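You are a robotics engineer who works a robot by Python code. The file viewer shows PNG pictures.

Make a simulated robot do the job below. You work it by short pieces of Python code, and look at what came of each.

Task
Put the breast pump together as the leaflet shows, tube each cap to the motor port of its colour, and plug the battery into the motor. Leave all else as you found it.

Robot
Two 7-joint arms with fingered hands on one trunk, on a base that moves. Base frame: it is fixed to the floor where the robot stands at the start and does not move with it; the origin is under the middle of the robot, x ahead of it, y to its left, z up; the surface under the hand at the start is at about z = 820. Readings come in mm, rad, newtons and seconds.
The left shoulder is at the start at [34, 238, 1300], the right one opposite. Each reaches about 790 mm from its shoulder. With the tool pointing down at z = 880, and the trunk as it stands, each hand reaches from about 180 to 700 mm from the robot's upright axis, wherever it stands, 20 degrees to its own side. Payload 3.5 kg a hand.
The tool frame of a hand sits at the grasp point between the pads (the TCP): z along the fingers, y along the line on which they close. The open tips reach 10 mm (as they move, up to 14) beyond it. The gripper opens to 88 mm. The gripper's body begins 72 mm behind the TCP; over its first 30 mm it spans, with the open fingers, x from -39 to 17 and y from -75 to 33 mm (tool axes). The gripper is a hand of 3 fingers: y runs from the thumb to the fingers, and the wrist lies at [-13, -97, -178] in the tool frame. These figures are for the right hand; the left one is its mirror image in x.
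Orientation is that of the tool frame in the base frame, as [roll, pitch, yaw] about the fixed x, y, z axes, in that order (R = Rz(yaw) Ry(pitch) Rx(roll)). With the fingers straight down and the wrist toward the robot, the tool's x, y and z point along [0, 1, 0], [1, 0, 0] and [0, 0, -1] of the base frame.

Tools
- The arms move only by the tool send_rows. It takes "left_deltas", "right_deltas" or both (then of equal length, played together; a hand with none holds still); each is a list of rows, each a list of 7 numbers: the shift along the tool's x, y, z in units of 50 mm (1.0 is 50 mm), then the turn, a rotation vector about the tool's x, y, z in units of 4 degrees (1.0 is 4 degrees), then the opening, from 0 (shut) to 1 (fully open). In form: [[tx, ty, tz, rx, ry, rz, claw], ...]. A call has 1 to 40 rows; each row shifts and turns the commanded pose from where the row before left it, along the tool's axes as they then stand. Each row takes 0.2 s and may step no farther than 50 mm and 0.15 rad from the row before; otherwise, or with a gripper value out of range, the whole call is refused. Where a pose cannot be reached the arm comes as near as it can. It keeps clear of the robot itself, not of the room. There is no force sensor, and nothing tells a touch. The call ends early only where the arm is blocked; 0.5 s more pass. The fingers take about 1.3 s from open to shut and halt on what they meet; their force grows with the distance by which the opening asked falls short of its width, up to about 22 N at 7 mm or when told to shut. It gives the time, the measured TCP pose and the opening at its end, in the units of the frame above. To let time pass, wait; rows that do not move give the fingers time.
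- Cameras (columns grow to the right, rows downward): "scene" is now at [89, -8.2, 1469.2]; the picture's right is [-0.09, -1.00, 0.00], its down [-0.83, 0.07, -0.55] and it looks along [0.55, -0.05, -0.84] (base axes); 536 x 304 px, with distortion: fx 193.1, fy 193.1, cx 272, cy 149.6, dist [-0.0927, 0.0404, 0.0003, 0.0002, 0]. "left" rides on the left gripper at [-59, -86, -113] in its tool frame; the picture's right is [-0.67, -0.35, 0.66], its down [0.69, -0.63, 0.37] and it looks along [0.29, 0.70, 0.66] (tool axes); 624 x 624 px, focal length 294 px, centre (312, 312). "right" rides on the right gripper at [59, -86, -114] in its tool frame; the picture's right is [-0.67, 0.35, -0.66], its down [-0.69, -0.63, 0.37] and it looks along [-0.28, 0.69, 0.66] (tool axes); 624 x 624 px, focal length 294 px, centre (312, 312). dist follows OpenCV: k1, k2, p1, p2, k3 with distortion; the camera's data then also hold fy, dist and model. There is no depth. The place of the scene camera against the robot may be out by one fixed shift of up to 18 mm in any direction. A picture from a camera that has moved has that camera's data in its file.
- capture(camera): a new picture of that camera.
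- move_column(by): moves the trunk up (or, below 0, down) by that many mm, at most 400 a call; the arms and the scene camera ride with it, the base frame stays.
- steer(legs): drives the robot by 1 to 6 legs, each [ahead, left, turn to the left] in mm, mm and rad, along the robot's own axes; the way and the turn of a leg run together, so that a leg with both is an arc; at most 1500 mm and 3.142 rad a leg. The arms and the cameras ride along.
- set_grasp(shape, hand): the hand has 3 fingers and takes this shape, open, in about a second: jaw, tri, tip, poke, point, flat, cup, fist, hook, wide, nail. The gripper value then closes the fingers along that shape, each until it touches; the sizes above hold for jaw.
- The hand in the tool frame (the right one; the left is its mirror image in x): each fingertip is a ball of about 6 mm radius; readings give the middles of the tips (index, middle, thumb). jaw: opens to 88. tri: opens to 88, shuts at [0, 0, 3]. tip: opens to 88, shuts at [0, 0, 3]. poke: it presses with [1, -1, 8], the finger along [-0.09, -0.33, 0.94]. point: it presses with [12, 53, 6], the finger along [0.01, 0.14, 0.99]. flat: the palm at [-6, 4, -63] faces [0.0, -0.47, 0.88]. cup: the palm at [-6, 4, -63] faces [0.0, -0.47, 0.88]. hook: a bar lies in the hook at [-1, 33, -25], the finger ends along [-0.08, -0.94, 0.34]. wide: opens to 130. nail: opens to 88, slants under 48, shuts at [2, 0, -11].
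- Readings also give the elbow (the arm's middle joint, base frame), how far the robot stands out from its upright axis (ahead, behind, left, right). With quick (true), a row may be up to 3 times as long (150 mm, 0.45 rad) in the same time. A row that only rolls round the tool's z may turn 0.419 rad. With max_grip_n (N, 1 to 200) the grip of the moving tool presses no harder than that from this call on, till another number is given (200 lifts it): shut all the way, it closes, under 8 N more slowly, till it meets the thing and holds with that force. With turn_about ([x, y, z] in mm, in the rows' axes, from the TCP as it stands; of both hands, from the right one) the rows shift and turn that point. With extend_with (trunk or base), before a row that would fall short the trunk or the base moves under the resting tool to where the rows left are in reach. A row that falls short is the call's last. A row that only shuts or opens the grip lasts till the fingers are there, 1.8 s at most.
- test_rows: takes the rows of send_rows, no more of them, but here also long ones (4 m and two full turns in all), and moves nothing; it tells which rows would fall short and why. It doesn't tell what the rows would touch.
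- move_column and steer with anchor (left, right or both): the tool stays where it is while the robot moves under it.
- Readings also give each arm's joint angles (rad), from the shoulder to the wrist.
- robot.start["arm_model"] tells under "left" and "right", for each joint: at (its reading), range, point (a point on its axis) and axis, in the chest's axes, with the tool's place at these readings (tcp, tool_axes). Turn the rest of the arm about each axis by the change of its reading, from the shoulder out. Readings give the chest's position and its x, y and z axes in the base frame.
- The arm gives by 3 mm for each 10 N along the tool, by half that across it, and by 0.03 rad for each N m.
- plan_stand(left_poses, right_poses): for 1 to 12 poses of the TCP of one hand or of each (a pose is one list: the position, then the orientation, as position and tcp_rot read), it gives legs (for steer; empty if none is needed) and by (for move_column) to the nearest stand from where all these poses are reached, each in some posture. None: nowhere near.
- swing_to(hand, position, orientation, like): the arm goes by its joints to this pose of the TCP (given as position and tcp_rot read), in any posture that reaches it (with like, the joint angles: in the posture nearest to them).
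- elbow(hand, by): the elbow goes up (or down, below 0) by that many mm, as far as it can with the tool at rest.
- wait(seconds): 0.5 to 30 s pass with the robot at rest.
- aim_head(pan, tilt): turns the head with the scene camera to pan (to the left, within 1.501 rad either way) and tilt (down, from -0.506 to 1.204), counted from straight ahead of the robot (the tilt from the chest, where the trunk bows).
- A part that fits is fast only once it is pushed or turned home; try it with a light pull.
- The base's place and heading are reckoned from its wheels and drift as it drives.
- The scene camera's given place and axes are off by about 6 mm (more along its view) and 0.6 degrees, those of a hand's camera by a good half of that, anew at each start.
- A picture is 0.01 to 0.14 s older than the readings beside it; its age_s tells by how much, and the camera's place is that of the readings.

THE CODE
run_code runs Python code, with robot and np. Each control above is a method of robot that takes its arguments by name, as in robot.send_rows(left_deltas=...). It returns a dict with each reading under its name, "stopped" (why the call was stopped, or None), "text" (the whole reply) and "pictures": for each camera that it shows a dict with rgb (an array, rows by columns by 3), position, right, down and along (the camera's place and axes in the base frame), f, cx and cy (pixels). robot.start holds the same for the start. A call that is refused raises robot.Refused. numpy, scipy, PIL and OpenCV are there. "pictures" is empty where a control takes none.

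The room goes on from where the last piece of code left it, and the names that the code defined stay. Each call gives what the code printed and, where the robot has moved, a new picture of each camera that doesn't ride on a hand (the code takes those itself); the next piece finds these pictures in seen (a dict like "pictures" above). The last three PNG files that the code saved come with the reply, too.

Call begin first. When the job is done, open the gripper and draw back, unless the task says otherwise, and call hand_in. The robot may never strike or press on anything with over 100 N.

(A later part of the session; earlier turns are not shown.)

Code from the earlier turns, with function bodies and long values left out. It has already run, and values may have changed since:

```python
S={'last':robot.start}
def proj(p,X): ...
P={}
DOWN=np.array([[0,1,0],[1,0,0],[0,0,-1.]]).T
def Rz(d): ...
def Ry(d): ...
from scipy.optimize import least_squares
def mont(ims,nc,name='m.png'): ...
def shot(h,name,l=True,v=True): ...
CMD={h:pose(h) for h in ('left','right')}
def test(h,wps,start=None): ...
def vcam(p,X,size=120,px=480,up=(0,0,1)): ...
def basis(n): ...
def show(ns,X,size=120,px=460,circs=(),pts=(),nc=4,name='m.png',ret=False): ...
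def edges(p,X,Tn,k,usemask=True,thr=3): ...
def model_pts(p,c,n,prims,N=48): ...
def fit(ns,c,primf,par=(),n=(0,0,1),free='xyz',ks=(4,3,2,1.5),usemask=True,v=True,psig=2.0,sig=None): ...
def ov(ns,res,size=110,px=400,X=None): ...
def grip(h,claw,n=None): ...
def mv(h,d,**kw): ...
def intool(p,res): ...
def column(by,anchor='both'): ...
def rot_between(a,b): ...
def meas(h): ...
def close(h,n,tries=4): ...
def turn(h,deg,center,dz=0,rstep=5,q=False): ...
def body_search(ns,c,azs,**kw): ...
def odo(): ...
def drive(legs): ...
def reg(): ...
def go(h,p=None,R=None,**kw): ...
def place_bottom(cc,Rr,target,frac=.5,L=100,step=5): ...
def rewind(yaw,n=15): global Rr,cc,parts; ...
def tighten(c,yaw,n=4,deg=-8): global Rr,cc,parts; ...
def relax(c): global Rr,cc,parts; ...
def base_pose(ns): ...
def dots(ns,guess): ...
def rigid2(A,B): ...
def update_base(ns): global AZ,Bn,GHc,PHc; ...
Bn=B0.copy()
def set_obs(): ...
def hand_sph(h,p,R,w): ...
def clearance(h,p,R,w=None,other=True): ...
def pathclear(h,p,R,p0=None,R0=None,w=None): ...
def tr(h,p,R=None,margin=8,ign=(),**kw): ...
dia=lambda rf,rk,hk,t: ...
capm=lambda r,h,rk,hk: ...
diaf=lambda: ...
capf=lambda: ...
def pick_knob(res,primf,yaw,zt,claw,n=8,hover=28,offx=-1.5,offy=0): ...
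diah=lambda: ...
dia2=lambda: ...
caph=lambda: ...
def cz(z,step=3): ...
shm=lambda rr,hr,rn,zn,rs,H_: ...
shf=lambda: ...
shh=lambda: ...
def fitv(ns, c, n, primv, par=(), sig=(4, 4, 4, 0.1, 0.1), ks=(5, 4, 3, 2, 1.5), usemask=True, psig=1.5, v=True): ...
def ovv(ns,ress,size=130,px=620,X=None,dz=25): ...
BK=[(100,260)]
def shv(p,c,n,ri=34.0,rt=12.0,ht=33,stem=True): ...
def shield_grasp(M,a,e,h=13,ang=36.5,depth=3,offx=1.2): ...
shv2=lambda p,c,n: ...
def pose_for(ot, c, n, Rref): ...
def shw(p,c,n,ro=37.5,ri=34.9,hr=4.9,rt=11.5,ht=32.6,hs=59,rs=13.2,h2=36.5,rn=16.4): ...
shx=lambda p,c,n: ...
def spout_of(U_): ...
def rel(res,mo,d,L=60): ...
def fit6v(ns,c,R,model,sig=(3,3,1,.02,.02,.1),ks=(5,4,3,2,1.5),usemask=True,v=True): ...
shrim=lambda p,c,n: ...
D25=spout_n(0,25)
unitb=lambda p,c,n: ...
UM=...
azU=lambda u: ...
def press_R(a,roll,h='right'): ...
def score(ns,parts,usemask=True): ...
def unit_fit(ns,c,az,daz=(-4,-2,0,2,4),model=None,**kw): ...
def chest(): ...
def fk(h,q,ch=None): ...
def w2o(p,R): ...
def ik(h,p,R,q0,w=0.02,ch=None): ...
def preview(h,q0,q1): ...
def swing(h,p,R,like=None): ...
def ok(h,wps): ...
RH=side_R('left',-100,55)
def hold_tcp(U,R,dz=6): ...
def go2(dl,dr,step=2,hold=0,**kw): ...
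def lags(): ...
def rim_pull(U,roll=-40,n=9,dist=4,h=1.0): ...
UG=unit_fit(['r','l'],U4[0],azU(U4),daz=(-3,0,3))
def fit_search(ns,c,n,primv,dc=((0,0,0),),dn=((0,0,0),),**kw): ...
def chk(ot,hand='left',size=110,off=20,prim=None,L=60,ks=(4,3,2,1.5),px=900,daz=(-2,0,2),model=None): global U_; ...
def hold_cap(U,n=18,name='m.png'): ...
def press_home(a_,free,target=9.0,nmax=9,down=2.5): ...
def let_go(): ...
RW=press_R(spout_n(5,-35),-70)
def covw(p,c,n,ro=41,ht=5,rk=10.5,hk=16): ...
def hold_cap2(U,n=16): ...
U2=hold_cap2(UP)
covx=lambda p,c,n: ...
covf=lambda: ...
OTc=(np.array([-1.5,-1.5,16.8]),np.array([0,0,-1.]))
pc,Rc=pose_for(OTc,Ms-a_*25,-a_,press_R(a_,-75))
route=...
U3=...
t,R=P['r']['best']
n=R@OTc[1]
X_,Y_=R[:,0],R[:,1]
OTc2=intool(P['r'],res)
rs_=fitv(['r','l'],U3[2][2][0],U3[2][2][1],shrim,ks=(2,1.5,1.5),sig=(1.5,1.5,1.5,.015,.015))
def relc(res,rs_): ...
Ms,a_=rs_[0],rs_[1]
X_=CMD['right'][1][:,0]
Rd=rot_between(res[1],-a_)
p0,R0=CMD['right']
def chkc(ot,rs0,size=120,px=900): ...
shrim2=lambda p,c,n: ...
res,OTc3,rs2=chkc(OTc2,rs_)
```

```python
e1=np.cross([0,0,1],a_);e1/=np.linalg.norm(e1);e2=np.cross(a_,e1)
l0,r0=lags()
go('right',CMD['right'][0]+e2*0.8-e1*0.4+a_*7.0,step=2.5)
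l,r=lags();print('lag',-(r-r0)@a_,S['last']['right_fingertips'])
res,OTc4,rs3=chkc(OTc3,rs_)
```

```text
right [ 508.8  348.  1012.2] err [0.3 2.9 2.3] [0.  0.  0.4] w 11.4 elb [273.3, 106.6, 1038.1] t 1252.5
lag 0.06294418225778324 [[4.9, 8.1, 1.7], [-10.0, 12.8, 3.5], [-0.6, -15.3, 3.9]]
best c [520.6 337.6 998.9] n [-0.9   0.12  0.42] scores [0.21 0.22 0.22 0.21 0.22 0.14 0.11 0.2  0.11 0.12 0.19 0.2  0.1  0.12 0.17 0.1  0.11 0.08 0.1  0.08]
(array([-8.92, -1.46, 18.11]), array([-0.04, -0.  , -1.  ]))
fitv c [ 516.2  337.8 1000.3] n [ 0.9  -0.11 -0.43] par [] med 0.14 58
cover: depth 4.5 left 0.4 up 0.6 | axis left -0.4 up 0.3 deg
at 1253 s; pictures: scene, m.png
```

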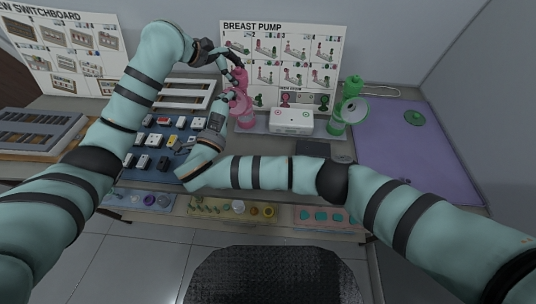

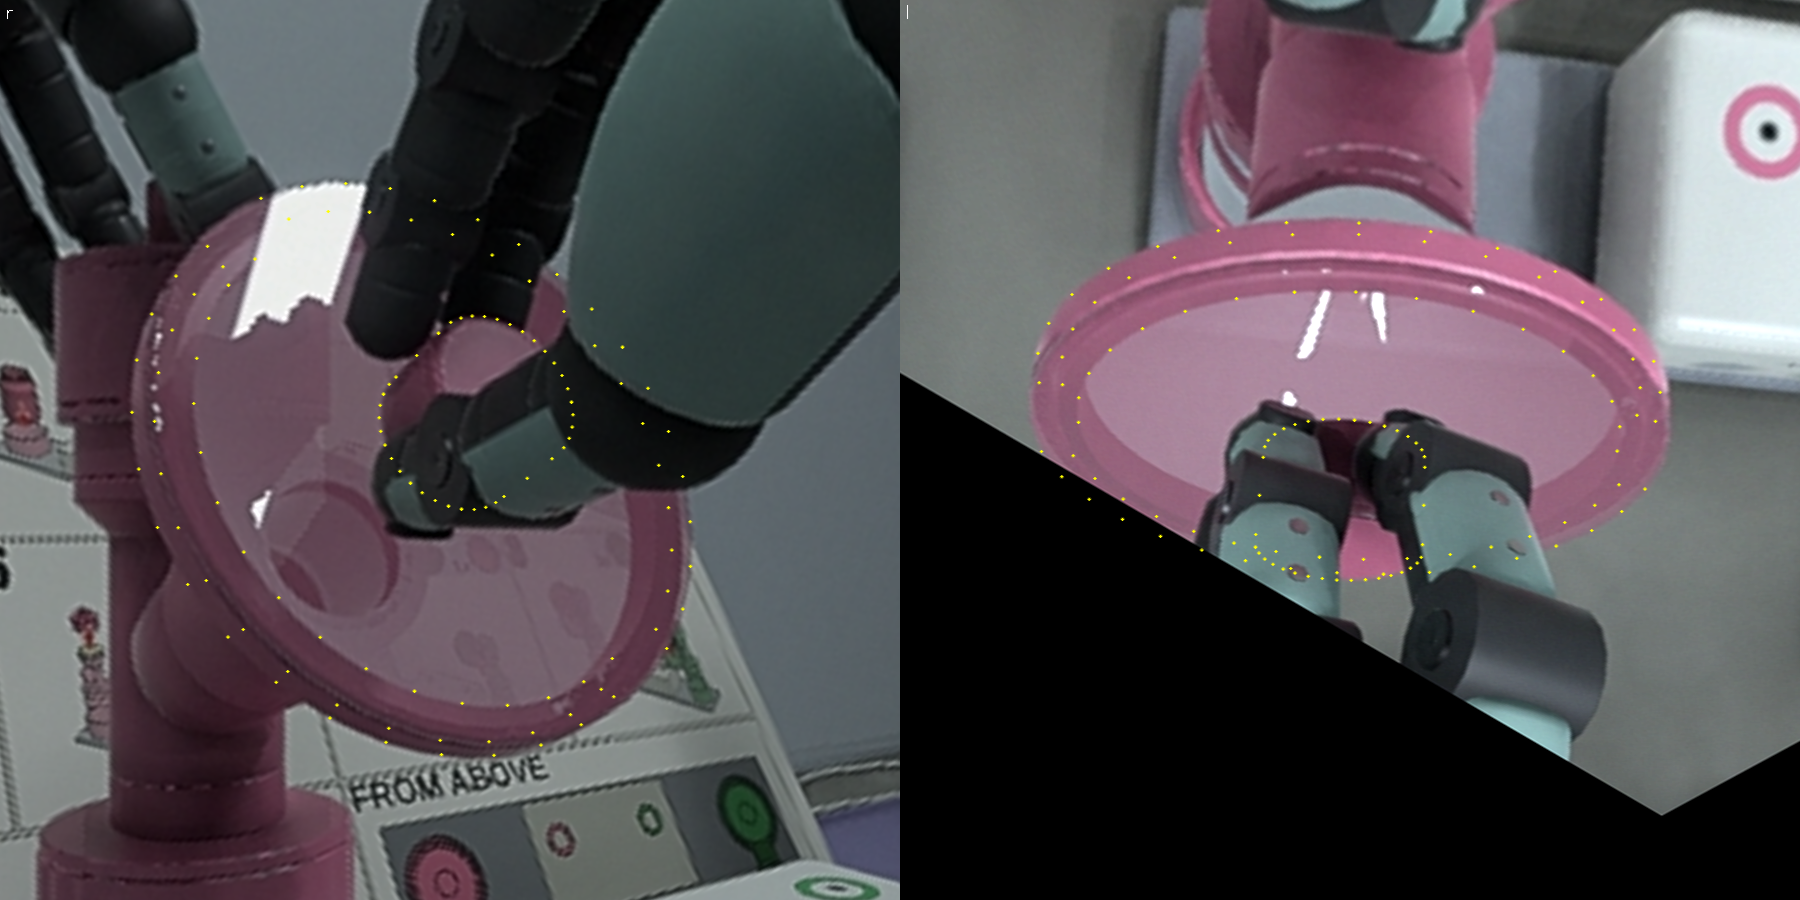

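```python
R=CMD['right'][1]
mv('right',a_*0.8,q=True)
grip('right',0.33,22)
mv('right',R@np.array([-7.0,-1.3,0]),step=4,q=True)
shot('left','l0',v=False)
press_home(a_,2.0,target=9)
shot('right','r',v=False);shot('left','l',v=False)
mont(show(['l0','l3','l','r3','r'],Ms,size=130,px=600,ret=True),3)
print(dots(['l'],Bn)-Bn)
```

```text
grip right 29.3 [[4.8, 20.0, 2.9], [-8.5, 19.8, 2.7], [0.1, -21.2, 2.7]] None
adv 1.5 lagR 2.5 [-2.2 -0.2  1.2] L [-0.5 -0.6  1.3] 41.4 29.6
adv 1.9 lagR 4.1 [-3.1  1.2  2.9] L [-0.3 -0.7  1.4] 41.9 27.3
adv 2.4 lagR 5.6 [-4.7  1.3  2.9] L [ 0.3 -0.9  1.3] 42.2 27.9
adv 3.0 lagR 7.0 [-5.7  2.3  3.9] L [ 0.8 -0.9  1.4] 42.5 29.0
adv 3.1 lagR 8.9 [-7.2  2.5  5.3] L [ 1.1 -0.4  1.1] 42.7 31.1
adv 3.0 lagR 10.0 [-8.3  3.9  5.1] L [1.7 0.7 1.4] 42.9 29.5
[[ 0.17 -0.05 -0.01]
 [ 0.13  0.03  0.02]
 [ 0.17 -0.01 -0.01]]
at 1263 s; pictures: scene, m.png
```

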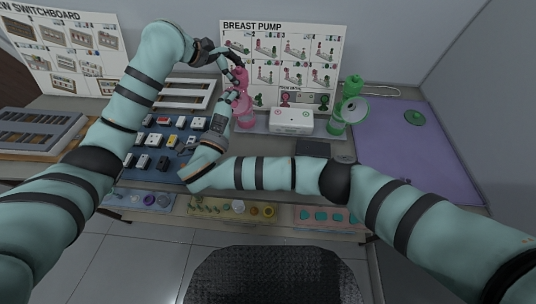

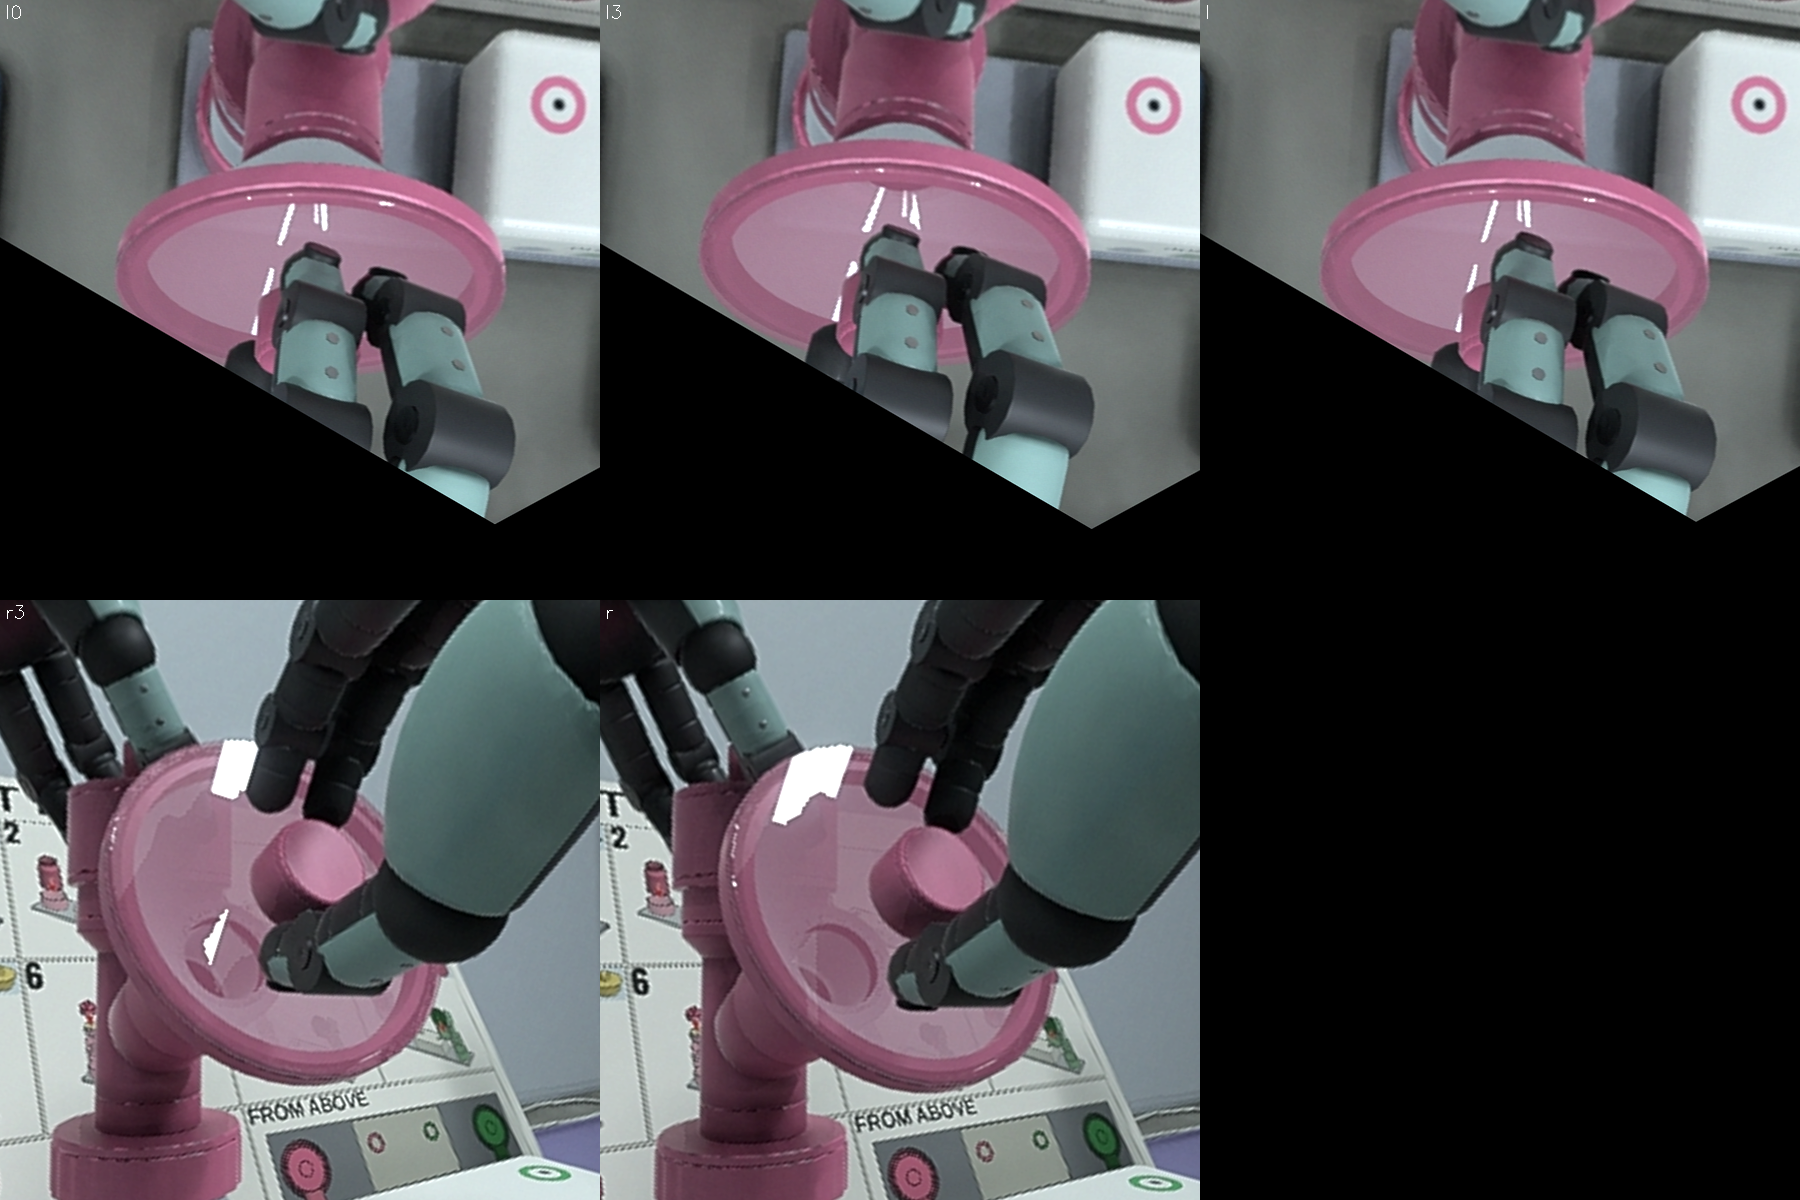

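```python
def knob_pull(rs0,dist=3.0):
    a_=rs0[1]
    shot('right','r',v=False);shot('left','l',v=False)
    res=fit_search(['r','l'],rs0[0]+a_*4.5,-a_,covx,dc=((0,0,0),(0,2,0),(0,-2,0)),ks=(3,2,1.5),sig=(3,3,3,.02,.02));o=intool(P['r'],res);print(o)
    R=CMD['right'][1];mv('right',R@(o[0]-np.array([-1.0,-1,17.3])),step=3,q=True)
    close('right',8,tries=1)
    l0,r0=lags();shot('left','l1',v=False);m0=meas('right')
    go2([0,0,0],-a_*dist);l,r=lags();print('moved',round(float((meas('right')-m0)@a_),1),'lag',round(float((r-r0)@a_),1),'L',np.round(l-l0,1),S['last']['right_fingertips'])
    shot('left','l2',v=False);shot('right','r2',v=False)
    go2([0,0,0],a_*dist)
    grip('right',0.4)
    mont(show(['l1','l2','r2'],rs0[0]+a_*15,size=110,px=620,ret=True),3)
    a=vcam(P['l1'],rs0[0]+a_*15,110,620)['rgb'];b=vcam(P['l2'],rs0[0]+a_*15,110,620)['rgb']
    return res
res=knob_pull(rs3)
```

```text
best c [520.6 334.3 997.7] n [-0.9   0.1   0.43] scores [0.08 0.07 0.27]
(array([-4.23,  0.36, 17.86]), array([-0.05,  0.01, -1.  ]))
grip right 13.6 [[5.5, 9.5, 2.7], [-10.8, 8.4, 3.4], [-0.2, -17.8, 1.1]] None
closed right 13.6 [[5.5, 9.5, 2.7], [-9.8, 8.9, 3.3], [0.1, -19.2, 2.0]]
moved -2.1 lag 0.9 L [ 0.2 -0.   0. ] [[6.9, 10.2, 4.4], [-9.8, 9.5, 4.0], [0.8, -19.4, 4.0]]
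grip right 29.1 [[5.4, 25.2, 2.7], [-9.4, 19.1, 2.5], [0.6, -20.1, 1.9]] None
at 1271 s; pictures: scene, m.png
```

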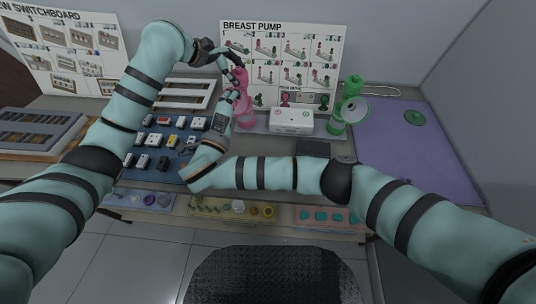

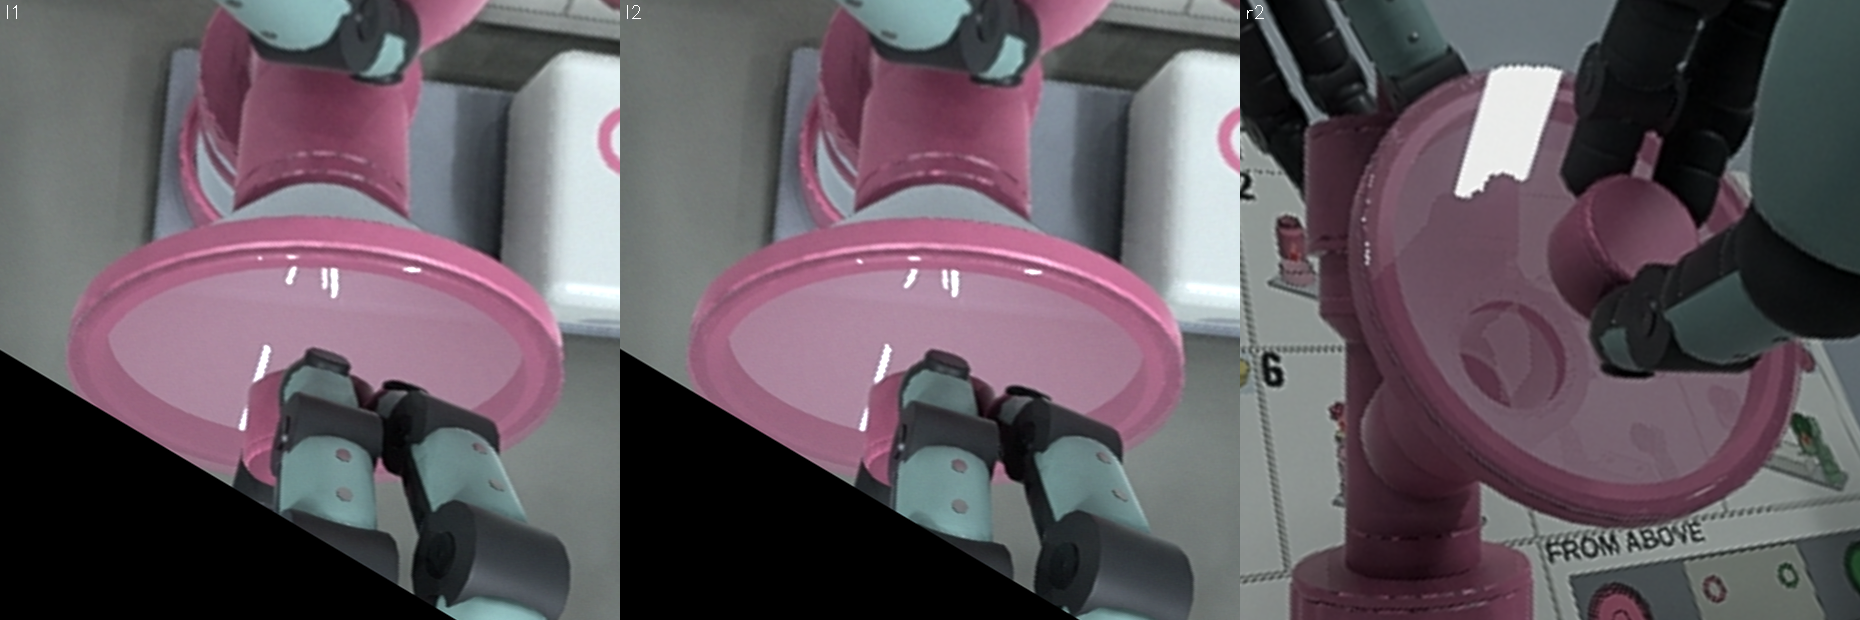

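```python
mv('right',-a_*15,step=8,q=True);mv('right',-a_*30,step=15,q=True)
UMC=UM[:2]+[(np.array([47,0,-34.3])+D25*(36.4-4.5),D25,covx)]
shot('right','r');shot('left','l')
U5=unit_fit(['r','l'],U3[0],azU(U3),daz=(-4,-2,0,2,4),model=UMC)
if abs(azU(U5)-175.3)>1.5: turn('left',175.3-azU(U5),U5[0])
let_go()
shot('right','r');shot('left','l')
UP=unit_fit(['r','l'],U5[0],175.3,daz=(-4,-2,0,2,4),model=UMC)
mont(ovv(['r','l'],UP[2],px=800,size=240,X=UP[0]+[-40,0,-50]),2)
```

```text
loc 46 dt [-0.85  2.04 -0.07] dr [0.13 0.   0.03] rms 0.038
loc 121 dt [ 0.78  0.1  -0.74] dr [-0.11 -0.03  0.04] rms 0.029
unit c [ 595.4  328.4 1018.2] z [-0.  0.  1.] az 173.5 scores [0.28 0.33 0.33 0.33 0.18] shield [520.1 337.  997.1]
left [ 597.1  326.7 1027.7] err [2.  1.2 1.9] [-0.2 -0.2 -0.1] w 41.3 elb [281.6, 578.6, 1046.2] j [1.41, -1.464, 1.08]
grip left 53.8 [[-4.7, 32.3, 2.5], [9.2, 32.3, 2.9], [-0.5, -33.2, 3.2]] None
grip left 65.8 [[-5.0, 38.6, 2.8], [9.5, 38.1, 3.1], [0.2, -38.9, 3.1]] None
loc 49 dt [-1.51 -0.26 -0.63] dr [0.01 0.01 0.05] rms 0.042
loc 123 dt [-0.65  0.67 -0.61] dr [-0.08 -0.03  0.06] rms 0.038
unit c [ 596.9  327.6 1018.9] z [-0. -0.  1.] az 175.6 scores [0.27 0.4  0.4  0.4  0.29] shield [521.3 333.5 997.9]
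at 1280 s; pictures: scene, m.png
```

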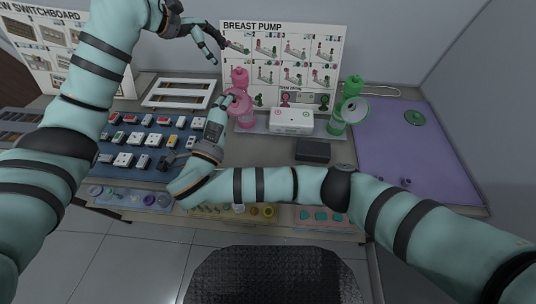

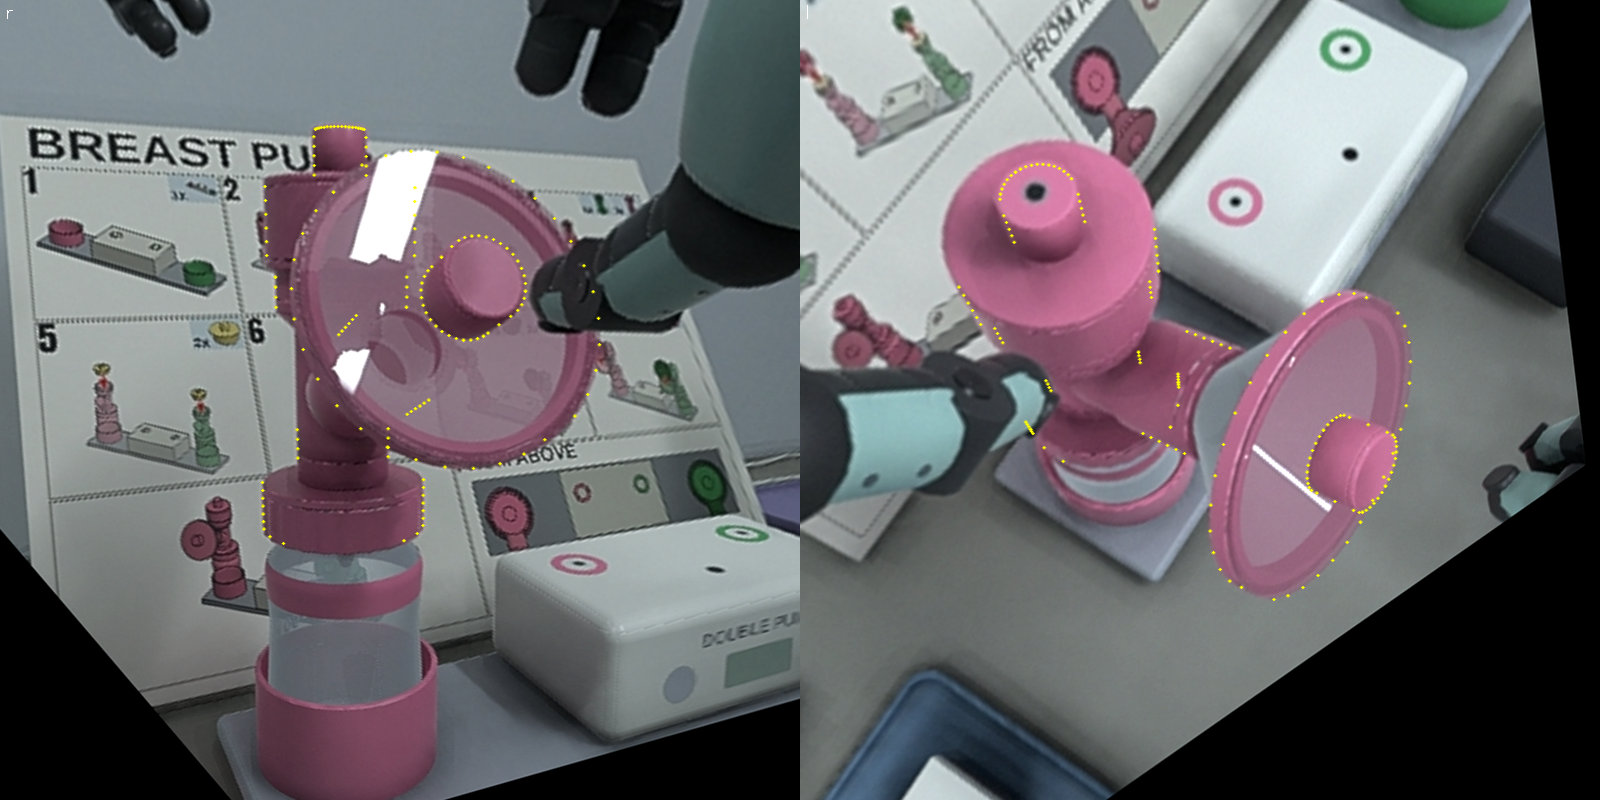

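```python
route=[(np.array([425,200,1020.]),RW),(np.array([412,-10,1000.]),RW),(np.array([440,-130,960.]),Rz(0)@Ry(-30)@DOWN),(np.array([540,-270,920.]),Rz(-25)@DOWN)]
if ok('right',route):
    for w in route: tr('right',*w,claw=0.45,chunk=40,q=True,margin=12)
    print(S['last']['right_elbow'],S['last']['right_joint angles'])
pH=hold_tcp(UG,RH)
wl=[(np.array([590,330,1130.]),RH),(pH-RH[:,2]*90+[0,40,20],RH),(pH-RH[:,2]*80,RH)]
if ok('left',wl):
    for w in wl: tr('left',*w,q=True)
column(-120)
print(S['last']['right_elbow'],S['last']['left_elbow'])
c=np.array([640.6,-329.9,823.6])
for yaw in (-40,-25):
    Rg=Rz(yaw)@DOWN;test('right',[(c+[0,0,80],Rg),(c+[0,0,12],Rg)])
test('left',[(pH,RH),(pH+[8,0,-8],RH)])
```

```text
6 rows: every row is in reach
[196.9, -274.3, 1233.0] [1.26, 1.484, -1.602, 1.52, 1.269, -0.764, 1.349]
4 rows: every row is in reach
None [43.7, 226.0, 1073.1] [-156.0, 299.0] [0.9714, 0.0088, -0.2374]
left [0.34 0.26 2.96]
right [2.57 0.41 1.3 ]
[167.5, -290.7, 1155.9] [395.7, 403.7, 1076.3]
2 rows: every row is in reach
2 rows: every row is in reach
2 rows: every row is in reach
at 1294 s; pictures: scene
```

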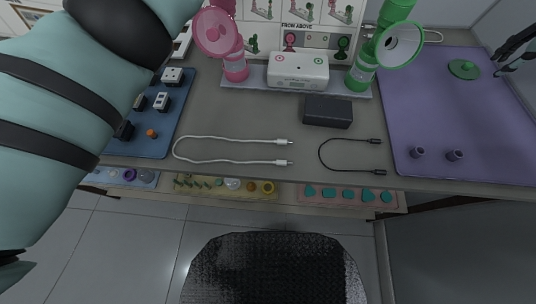

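```python
r,w=pick_knob((c,),covf,-30,16.3,0.45,n=8,hover=22,offx=-0.5)
go('right',CMD['right'][0]+[0,0,12],step=8,q=True,max_grip_n=5)
p=shot('right','b',l=False);t,R=p['best']
OTc=(np.array([-0.5,-1.5,16.8]),np.array([0,0,-1.]))
z0=CMD['right'][0][2]
dest=np.array([520,-240,z0]);Rg=Rz(-10)@DOWN
tr('right',dest,Rg,chunk=40,margin=5)
p=shot('right','b2',l=False)
mv('right',[0,0,-12],step=5,q=True)
grip('right',0.45,22)
mv('right',[0,0,40],step=15,q=True)
shot('right','a',l=False)
r2=fit(['a'],[520,-240,823.6],covf,ks=(8,6,4,3,2,1.5),free='xy',usemask=False)
for nm in ('b','b2'):
    t,R=P[nm]['best'];rr=fit_search([nm],t+R@OTc[0],R@OTc[1],covx,dc=((0,0,0),R[:,0]*3,-R[:,0]*3),sig=(3,3,.3,.01,.01),ks=(4,3,2,1.5));print(intool(P[nm],rr))
mont([vcam(P[nm],P[nm]['best'][0]+[0,0,-10],110,600)['rgb'] for nm in ('b','b2')]+ov(['a'],r2,px=600),3)
```

```text
settle right [-0.5 -1.1  1.5] cmd-off [-0.4 -1.6  0.5]
fit c [ 640.51 -328.54  823.6 ] n [ 0. -0.  1.] par [] med 0.26 84
intool [ 1.23 -0.45 39.4 ]
descend err [-0.1 -0.9  0.6]
grip right 15.3 [[5.6, 18.8, 3.6], [-9.2, 17.0, 4.3], [0.5, -13.1, 3.1]] None
closed right 17.2 [[4.6, 17.8, 3.5], [-9.5, 15.6, 2.6], [-0.7, -10.5, 0.7]]
right [ 518.8 -237.6  853. ] err [-1.2  2.4  1.1] [0.1 0.2 0.3] w 17.4 elb [163.0, -295.5, 1145.2] t 1305.3
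grip right 41.0 [[5.1, 26.1, 2.2], [-8.9, 26.9, 3.3], [-0.1, -27.1, 2.1]] None
fit c [ 523.33 -239.31  823.6 ] n [ 0. -0.  1.] par [] med 0.23 89
best c [ 638.5 -323.9  841.4] n [0.06 0.08 0.99] scores [0.06 0.11 0.07]
(array([ 2.78, -3.13, 10.49]), array([ 0.1 ,  0.01, -1.  ]))
best c [ 514.9 -238.7  835.4] n [ 0.   -0.17  0.98] scores [0.07 0.07 0.09]
(array([-1.64, -3.76, 16.83]), array([-0.17,  0.03, -0.99]))
at 1310 s; pictures: scene, m.png
```

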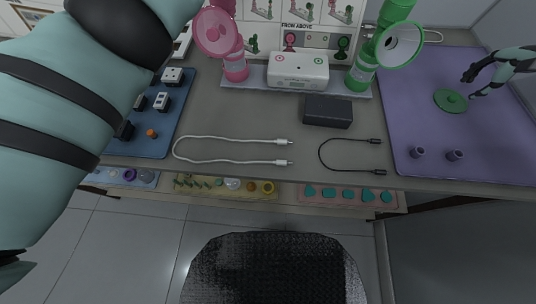

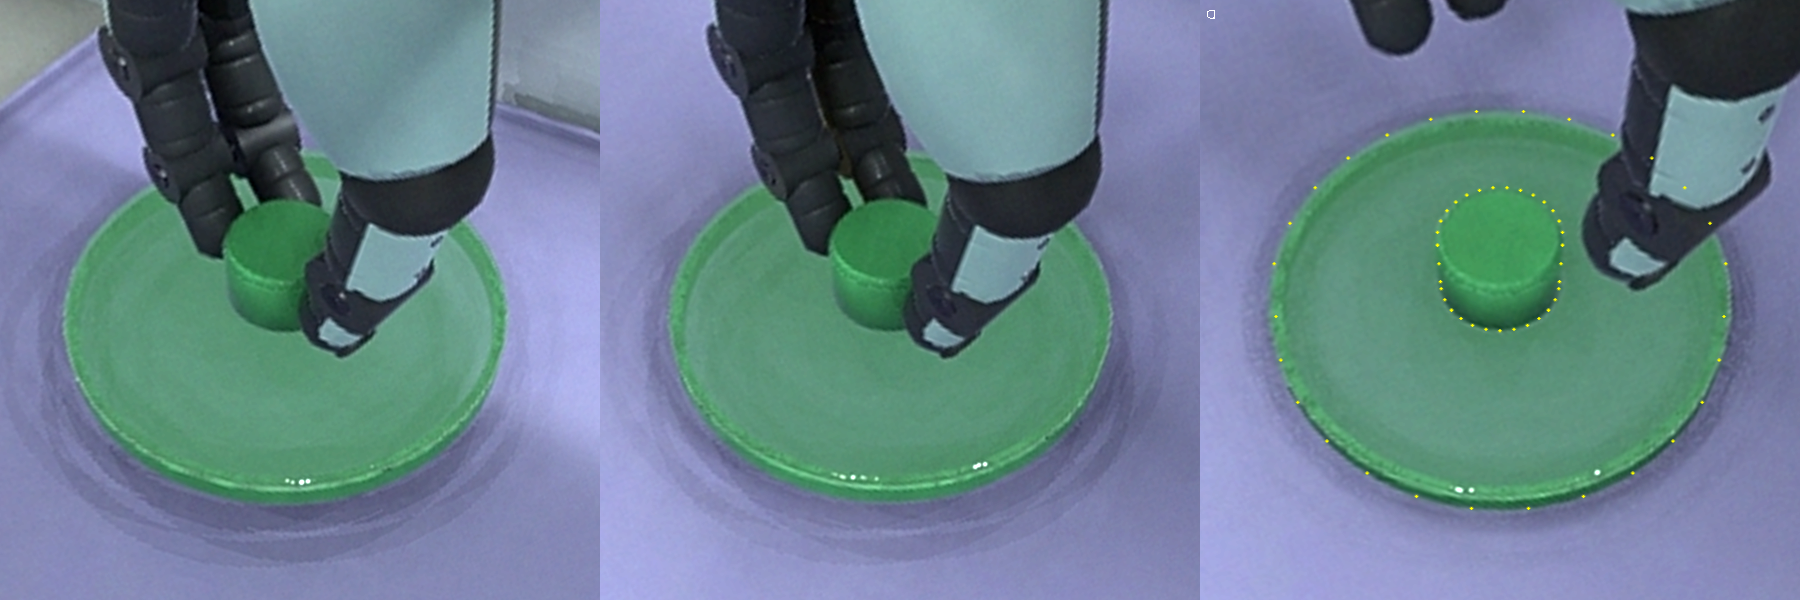

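```python
mv('right',[0,0,40],q=True)
column(120)
print(S['last']['right_elbow'],S['last']['left_elbow'],S['last']['left_joint angles'])
pH=hold_tcp(UG,RH)
assert ok('left',[(pH,RH),(pH+[8,0,-8],RH)])
U2=hold_cap2(UG)
Ms,a_=U2[2][2][0],U2[2][2][1]
OTc=(np.array([-0.8,0,16.8]),np.array([0,0,-1.]))
pc,Rc=pose_for(OTc,Ms-a_*25,-a_,press_R(a_,-70))
route=[(np.array([490,-215,900.]),Rz(-5)@DOWN),(np.array([440,-130,960.]),Rz(0)@Ry(-30)@DOWN),(np.array([420,-10,1005.]),RW),(pc,Rc)]
ok('right',[(np.array([523,-239,840.]),Rz(-10)@DOWN)]+route+[(pc+a_*40,Rc)])
mont(ovv(['l'],U2[2],size=180,X=U2[0]+[-25,0,0]),1)
```

```text
None [1.1, 226.3, 1197.9] [-276.0, 179.0] [0.9957, 0.0088, -0.0922]
left [ 0.1 -0.2 -2.5]
right [ 0.07  1.25 -1.38]
[175.1, -285.3, 1235.3] [343.3, 407.9, 1139.7] [1.41, 0.133, -0.691, 1.152, 1.196, -1.337, 1.473]
2 rows: every row is in reach
loc 9 dt [ 0.83 -0.31 -0.15] dr [-0.1  -0.05  0.01] rms 0.017
e [-0.5 -0.4  1.2]
[ 0.6 -0.5 -1. ]
grip left 41.6 [[-5.3, 24.9, 2.9], [9.9, 26.1, 3.5], [-0.5, -30.3, 2.9]] None
closed left 41.6 [[-5.3, 24.9, 2.9], [9.9, 26.1, 3.5], [-0.5, -30.3, 2.9]]
loc 14 dt [ 0.18 -0.57 -0.38] dr [-0.03 -0.02 -0.04] rms 0.022
unit c [ 570.4    9.2 1019.2] z [ 0.01 -0.01  1.  ] az 173.3 scores [0.14 0.15 0.15 0.11 0.09] shield [ 490.9   18.6 1000.7]
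7 rows: every row is in reach
at 1318 s; pictures: scene, m.png
```

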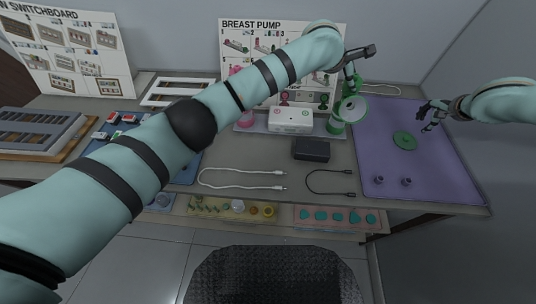

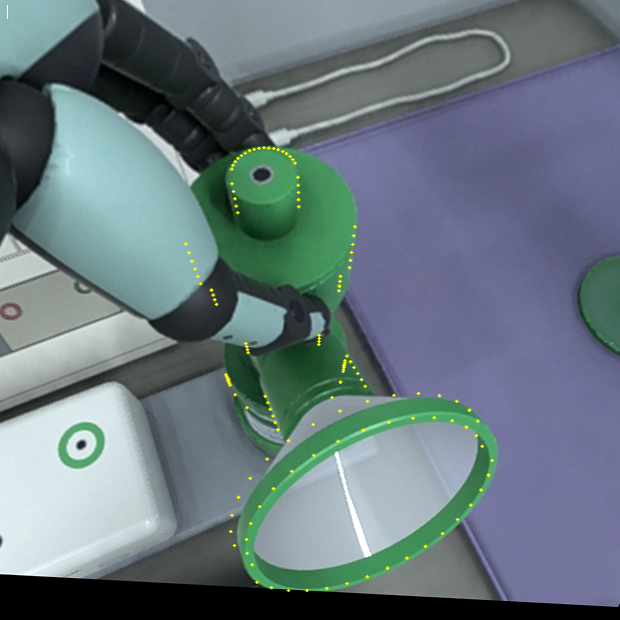

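```python
r,w=pick_knob(r2,covf,-10,16.3,0.45,n=8,hover=22,offx=-0.8)
go('right',CMD['right'][0]+[0,0,12],step=8,q=True,max_grip_n=5)
print(S['last']['right_fingertips'])
assert 9<S['last']['right_width']<22
for w in route: tr('right',*w,chunk=40,rstep=8,step=48,q=True,ign=('g','other') if w is route[-1] else ());print(S['last']['clock'],S['last']['right_elbow'],S['last']['right_fingertips'])
shot('right','r');shot('left','l');print(S['last']['right_joint angles'])
t,R=P['r']['best'];n=R@OTc[1];X_,Y_=R[:,0],R[:,1]
ft=np.array(S['last']['right_fingertips']);cy=((ft[0,1]+ft[1,1])/2+ft[2,1])/2+0.5
res=fit_search(['r','l'],t+R@np.array([-1,cy,17.]),n,covx,dc=((0,0,0),X_*3,-X_*3,-X_*6),dn=((0,0,0),X_*.06,-X_*.06,Y_*.06,-Y_*.06),ks=(4,3,2,1.5));OTc2=intool(P['r'],res);print(OTc2)
U3=unit_fit(['r','l'],U2[0],175,daz=(-4,-2,0,2,4))
mont(ovv(['r','l'],[res,U3[2][2]],px=900,size=130,X=Ms-a_*10),2)
```

```text
settle right [-0.2 -0.7  0.1] cmd-off [ 0.5  0.2 -0.6]
fit c [ 523.68 -240.62  823.6 ] n [-0.  0.  1.] par [] med 0.26 92
intool [-1.74  0.37 38.71]
descend err [-0.6  0.4  0.2]
grip right 17.2 [[4.9, 16.8, 2.7], [-9.5, 14.5, 4.1], [0.0, -15.8, 3.3]] None
closed right 16.3 [[5.9, 15.5, 2.7], [-9.3, 14.7, 4.0], [-0.1, -13.4, 2.5]]
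[[5.5, 16.0, 2.8], [-9.4, 13.7, 4.5], [0.4, -13.3, 3.2]]
1326.8 [159.9, -289.1, 1237.4] [[5.5, 16.0, 2.8], [-10.0, 13.9, 4.3], [0.4, -13.3, 3.2]]
1328.4 [103.4, -304.6, 1241.1] [[5.5, 16.0, 2.8], [-10.0, 13.9, 4.3], [0.4, -13.3, 3.2]]
1330.4 [150.1, -275.3, 1094.6] [[5.5, 16.0, 2.8], [-9.8, 13.6, 3.0], [0.4, -13.3, 3.2]]
1331.3 [185.4, -206.8, 1015.3] [[5.5, 16.0, 2.8], [-11.0, 12.9, 3.9], [0.4, -13.3, 3.2]]
loc 55 dt [-0.42  0.08  0.03] dr [ 0.05 -0.01 -0.01] rms 0.025
loc 14 dt [ 0.07 -0.84  0.5 ] dr [ 0.01 -0.03 -0.06] rms 0.015
[0.555, 0.866, -1.112, 2.307, -0.246, -2.131, 2.548]
best c [ 469.1   21.4 1011.7] n [-0.87  0.07  0.49] scores [0.17 0.2  0.18 0.22 0.18 0.08 0.09 0.18 0.22 0.06 0.08 0.21 0.09 0.2  0.12 0.07 0.06 0.07 0.07 0.09]
(array([-0.12,  0.9 , 16.37]), array([-0.01,  0.07, -1.  ]))
unit c [ 569.8    8.8 1018. ] z [0.01 0.   1.  ] az 174.0 scores [0.18 0.2  0.23 0.19 0.18] shield [490.1  17.  999.6]
at 1332 s; pictures: scene, m.png
```

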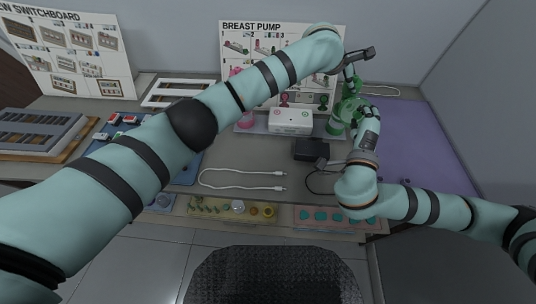

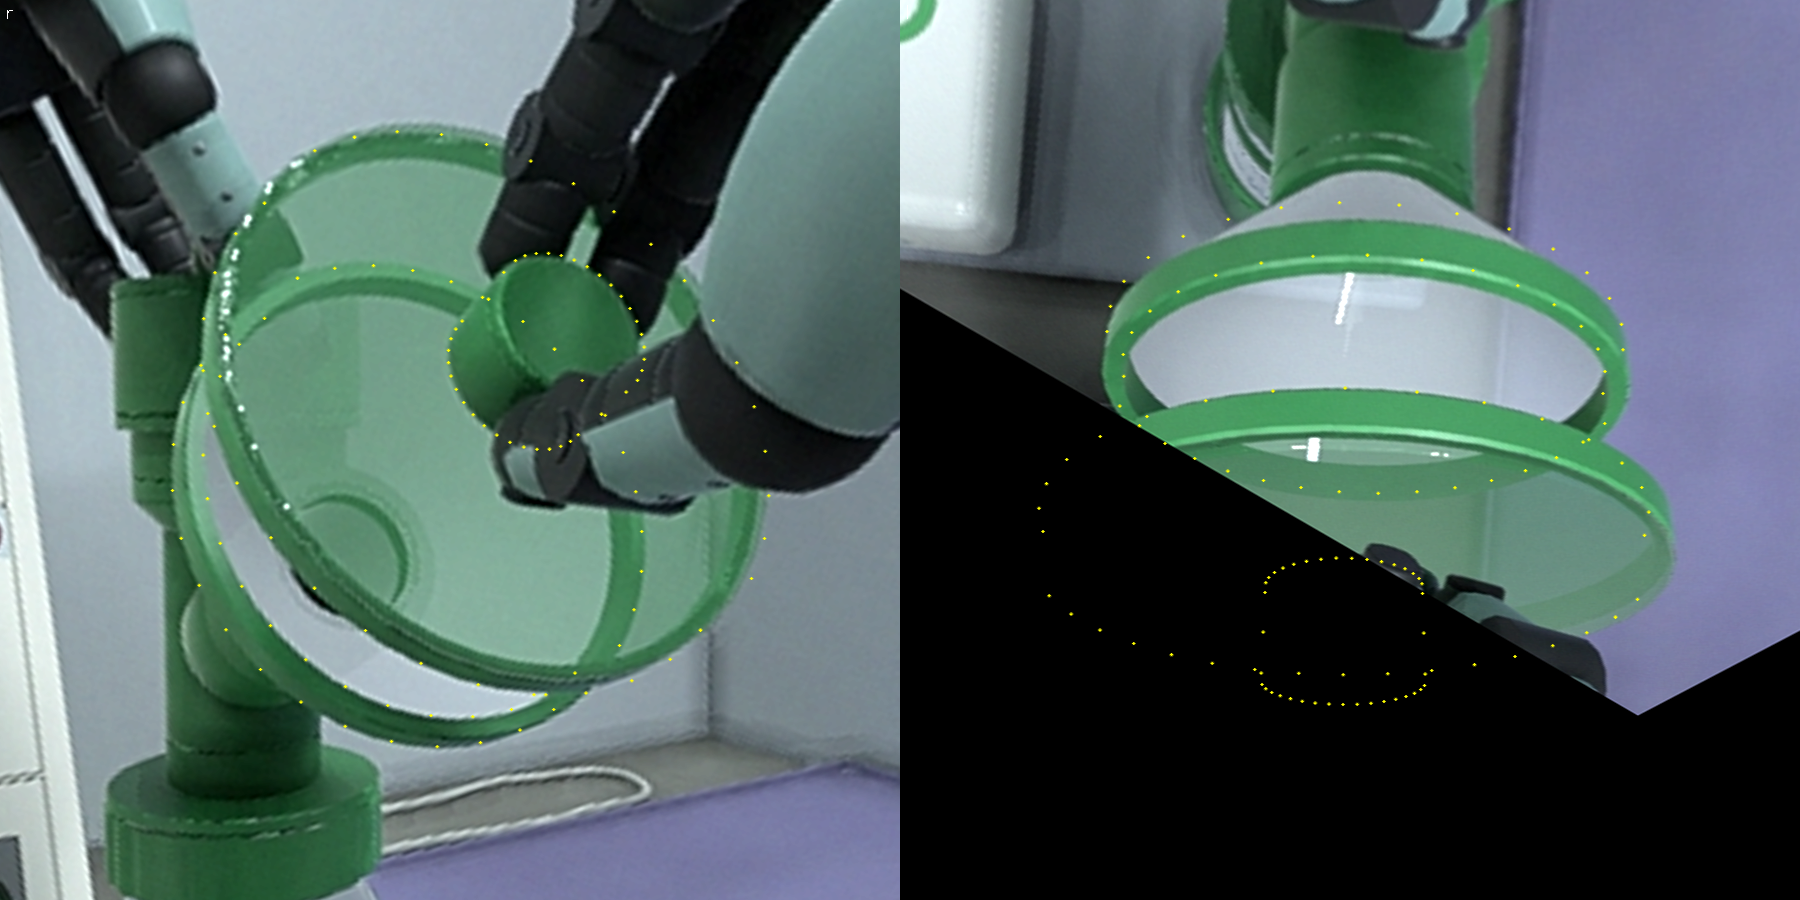

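```python
def shifted(p,dt):
    q=dict(p);q['position']=np.array(p['position'])+dt;return q
def fitj(ns,objs,camsig=(0.001,1.5),dt0=None,ks=(4,3,2,1.5),v=True):
    # objs: (c,n,primv,sig5); every camera may shift
    B=[basis(np.array(o[1])/np.linalg.norm(o[1])) for o in objs];no=len(objs)
    sg=np.concatenate([np.array(o[3],float) for o in objs]+[np.full(3,s) for s in camsig]);x=np.zeros(len(sg))
    if dt0 is not None: x[5*no:]=np.ravel(dt0)
    def un(x):
        O_=[]
        for i,o in enumerate(objs):
            nn=B[i][2]+x[5*i+3]*B[i][0]+x[5*i+4]*B[i][1];O_.append((o[0]+x[5*i:5*i+3],nn/np.linalg.norm(nn)))
        return O_,[shifted(P[m],x[5*no+3*j:5*no+3*j+3]) for j,m in enumerate(ns)]
    for k in ks:
        O0,C0=un(x);PR=[[o[2](p,*oo) for o,oo in zip(objs,O0)] for p in C0]
        def pts(p,j,O_):
            a=[model_pts(p,*oo,pr) for oo,pr in zip(O_,PR[j])];return np.vstack([i[0] for i in a]),np.vstack([i[1] for i in a])
        E=[edges(p,*pts(p,j,O0),k,True) for j,p in enumerate(C0)]
        def f(x):
            O_,C_=un(x)
            return np.r_[np.concatenate([(((proj(p,pts(p,j,O_)[0])-uv)*nr).sum(1)*np.minimum(1,np.sqrt(gm/15)))[ok_]/0.5 for j,(p,(uv,nr,ok_,gm)) in enumerate(zip(C_,E))]),x/sg]
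        s=least_squares(f,x,x_scale=sg,loss='cauchy',f_scale=max(1,k/2));x=s.x
    O_,C_=un(x)
    for m,p in zip(ns,C_): P[m+'_']=p
    out=[(c,n,(lambda p,c=c,n=n,o=o:o[2](p,c,n))) for (c,n),o in zip(O_,objs)]
    if v: print([np.round(o[0],1) for o in out],'dt',np.round(x[5*no:],1),'score',round(score([m+'_' for m in ns],out),3))
    return out,x[5*no:].reshape(-1,3)
best=None
for dt in ([0,0,0],[2,0,0],[2,1.5,0],[1,1.5,-1.5],[2,0,-2]):
    o,dtt=fitj(['r','l'],[(U3[2][2][0],U3[2][2][1],shrim,(2,2,2,.015,.015)),(res[0],res[1],covx,(2,2,2,.05,.05))],dt0=[[0,0,0],dt],ks=(3,2,1.5,1.5));sc=score(['r_','l_'],o);relc(o[1],o[0])
    if best is None or sc>best[0]: best=(sc,o,dtt,P['r_'],P['l_'])
_,(rs_,res),dtt,P['r_'],P['l_']=best
mont(ovv(['r_','l_'],[res,rs_],px=900,size=130,X=Ms-a_*10),2)
```

```text
[array([489.3,  17.3, 998.9]), array([ 468.6,   21.5, 1011.6])] dt [ 0.  -0.  -0.  -0.4  0.8  2.1] score 0.246
cover: depth -24.5 left 2.3 up 1.6 | axis left -0.2 up -2.0 deg
[array([489.4,  17.4, 999.8]), array([ 468.4,   21.8, 1011.6])] dt [-0.  -0.   0.   1.2  0.4 -0.5] score 0.296
cover: depth -24.3 left 2.3 up 1.9 | axis left 1.2 up -4.6 deg
[array([489.2,  17.4, 999.8]), array([ 468.3,   21.8, 1011.6])] dt [ 0.  -0.  -0.   0.9  0.7  0. ] score 0.295
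cover: depth -24.2 left 2.1 up 1.8 | axis left 1.1 up -4.8 deg
[array([488.8,  17.7, 999.8]), array([ 468.9,   21. , 1011.8])] dt [ 0.  -0.   0.   0.1  1.4 -2.7] score 0.26
cover: depth -23.3 left 1.5 up 2.3 | axis left -1.3 up -3.8 deg
[array([489.5,  17.4, 999.8]), array([ 468.5,   21.8, 1011.6])] dt [-0.  -0.   0.   1.3  0.4 -0.6] score 0.297
cover: depth -24.4 left 2.3 up 1.9 | axis left 1.4 up -4.5 deg
at 1332 s; pictures: m.png
```

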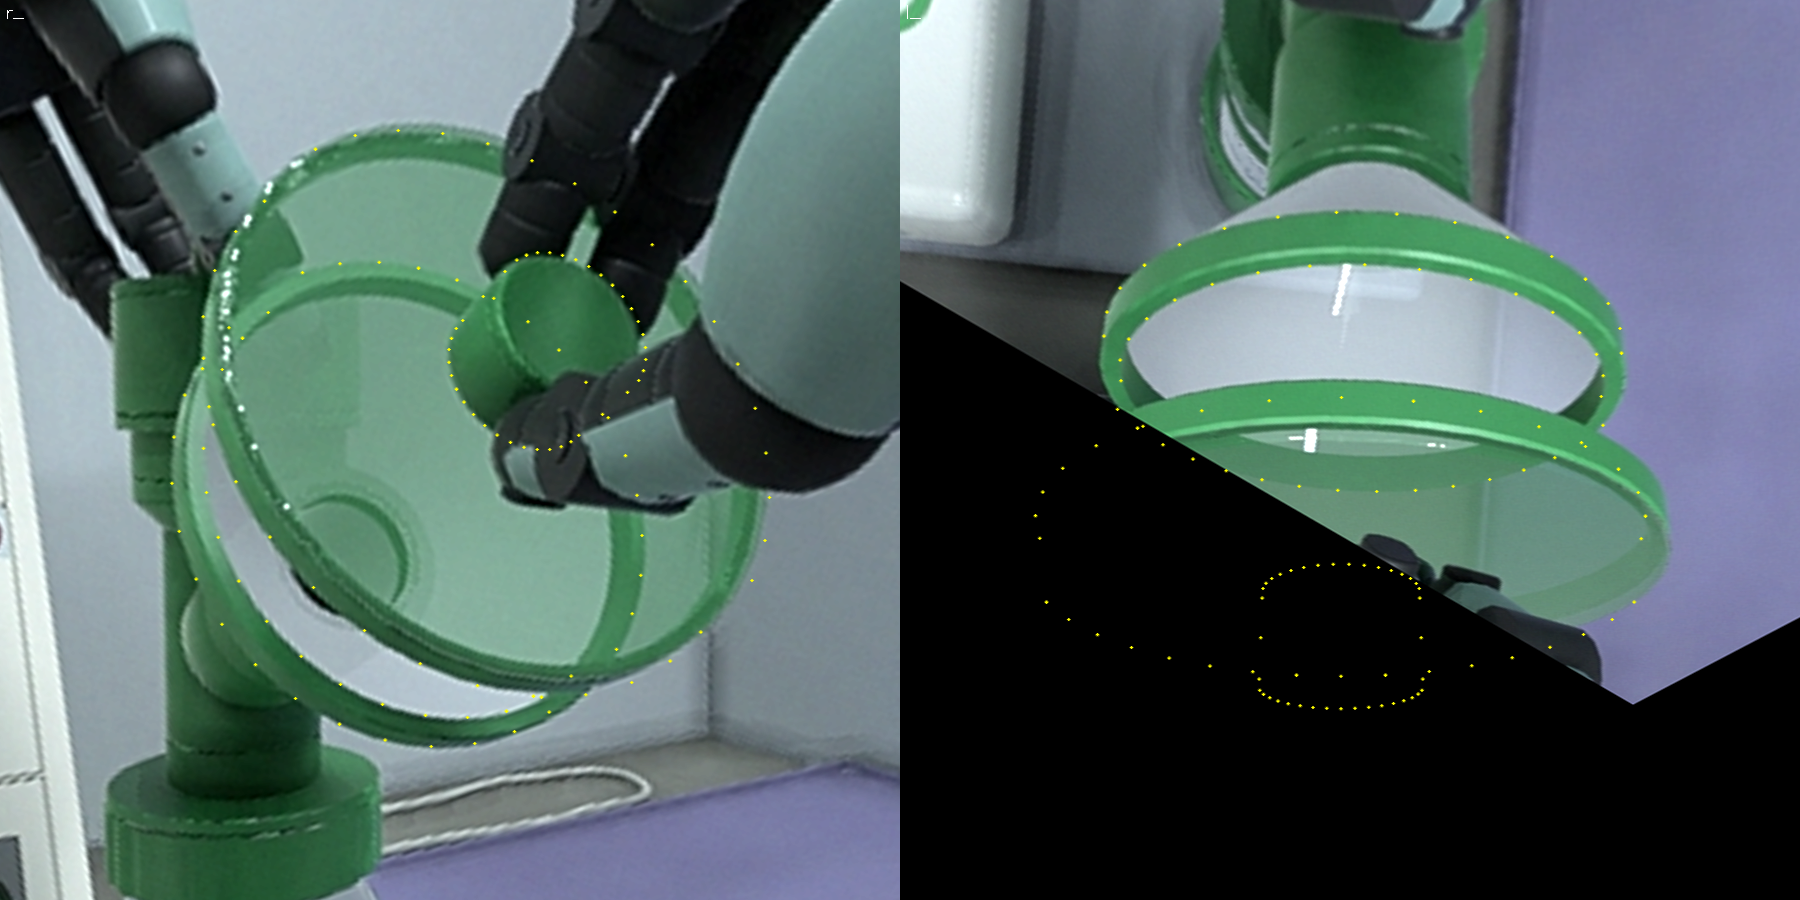

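```python
ry=res[0]-P['r_']['position'];ry/=np.linalg.norm(ry)
res=fit_search(['r_','l_'],res[0],-rs_[1],covx,dc=(ry*2,ry*3.5,ry*5),dn=((0,0,0),Y_*.04,Y_*.08,X_*.04,-X_*.04),ks=(2,1.5,1.5));OTc2=intool(P['r'],res);print(OTc2);relc(res,rs_)
mont(ovv(['r_','l_'],[res,rs_],px=900,size=130,X=Ms-a_*10),2)
```

```text
best c [ 471.3   19.5 1012.1] n [-0.88  0.11  0.46] scores [0.18 0.19 0.2  0.17 0.14 0.21 0.24 0.24 0.19 0.18 0.17 0.16 0.16 0.24 0.13]
(array([-1.11,  2.8 , 18.33]), array([ 0.02,  0.03, -1.  ]))
cover: depth -21.8 left 0.3 up 3.5 | axis left -1.1 up -2.6 deg
at 1332 s; pictures: m.png
```

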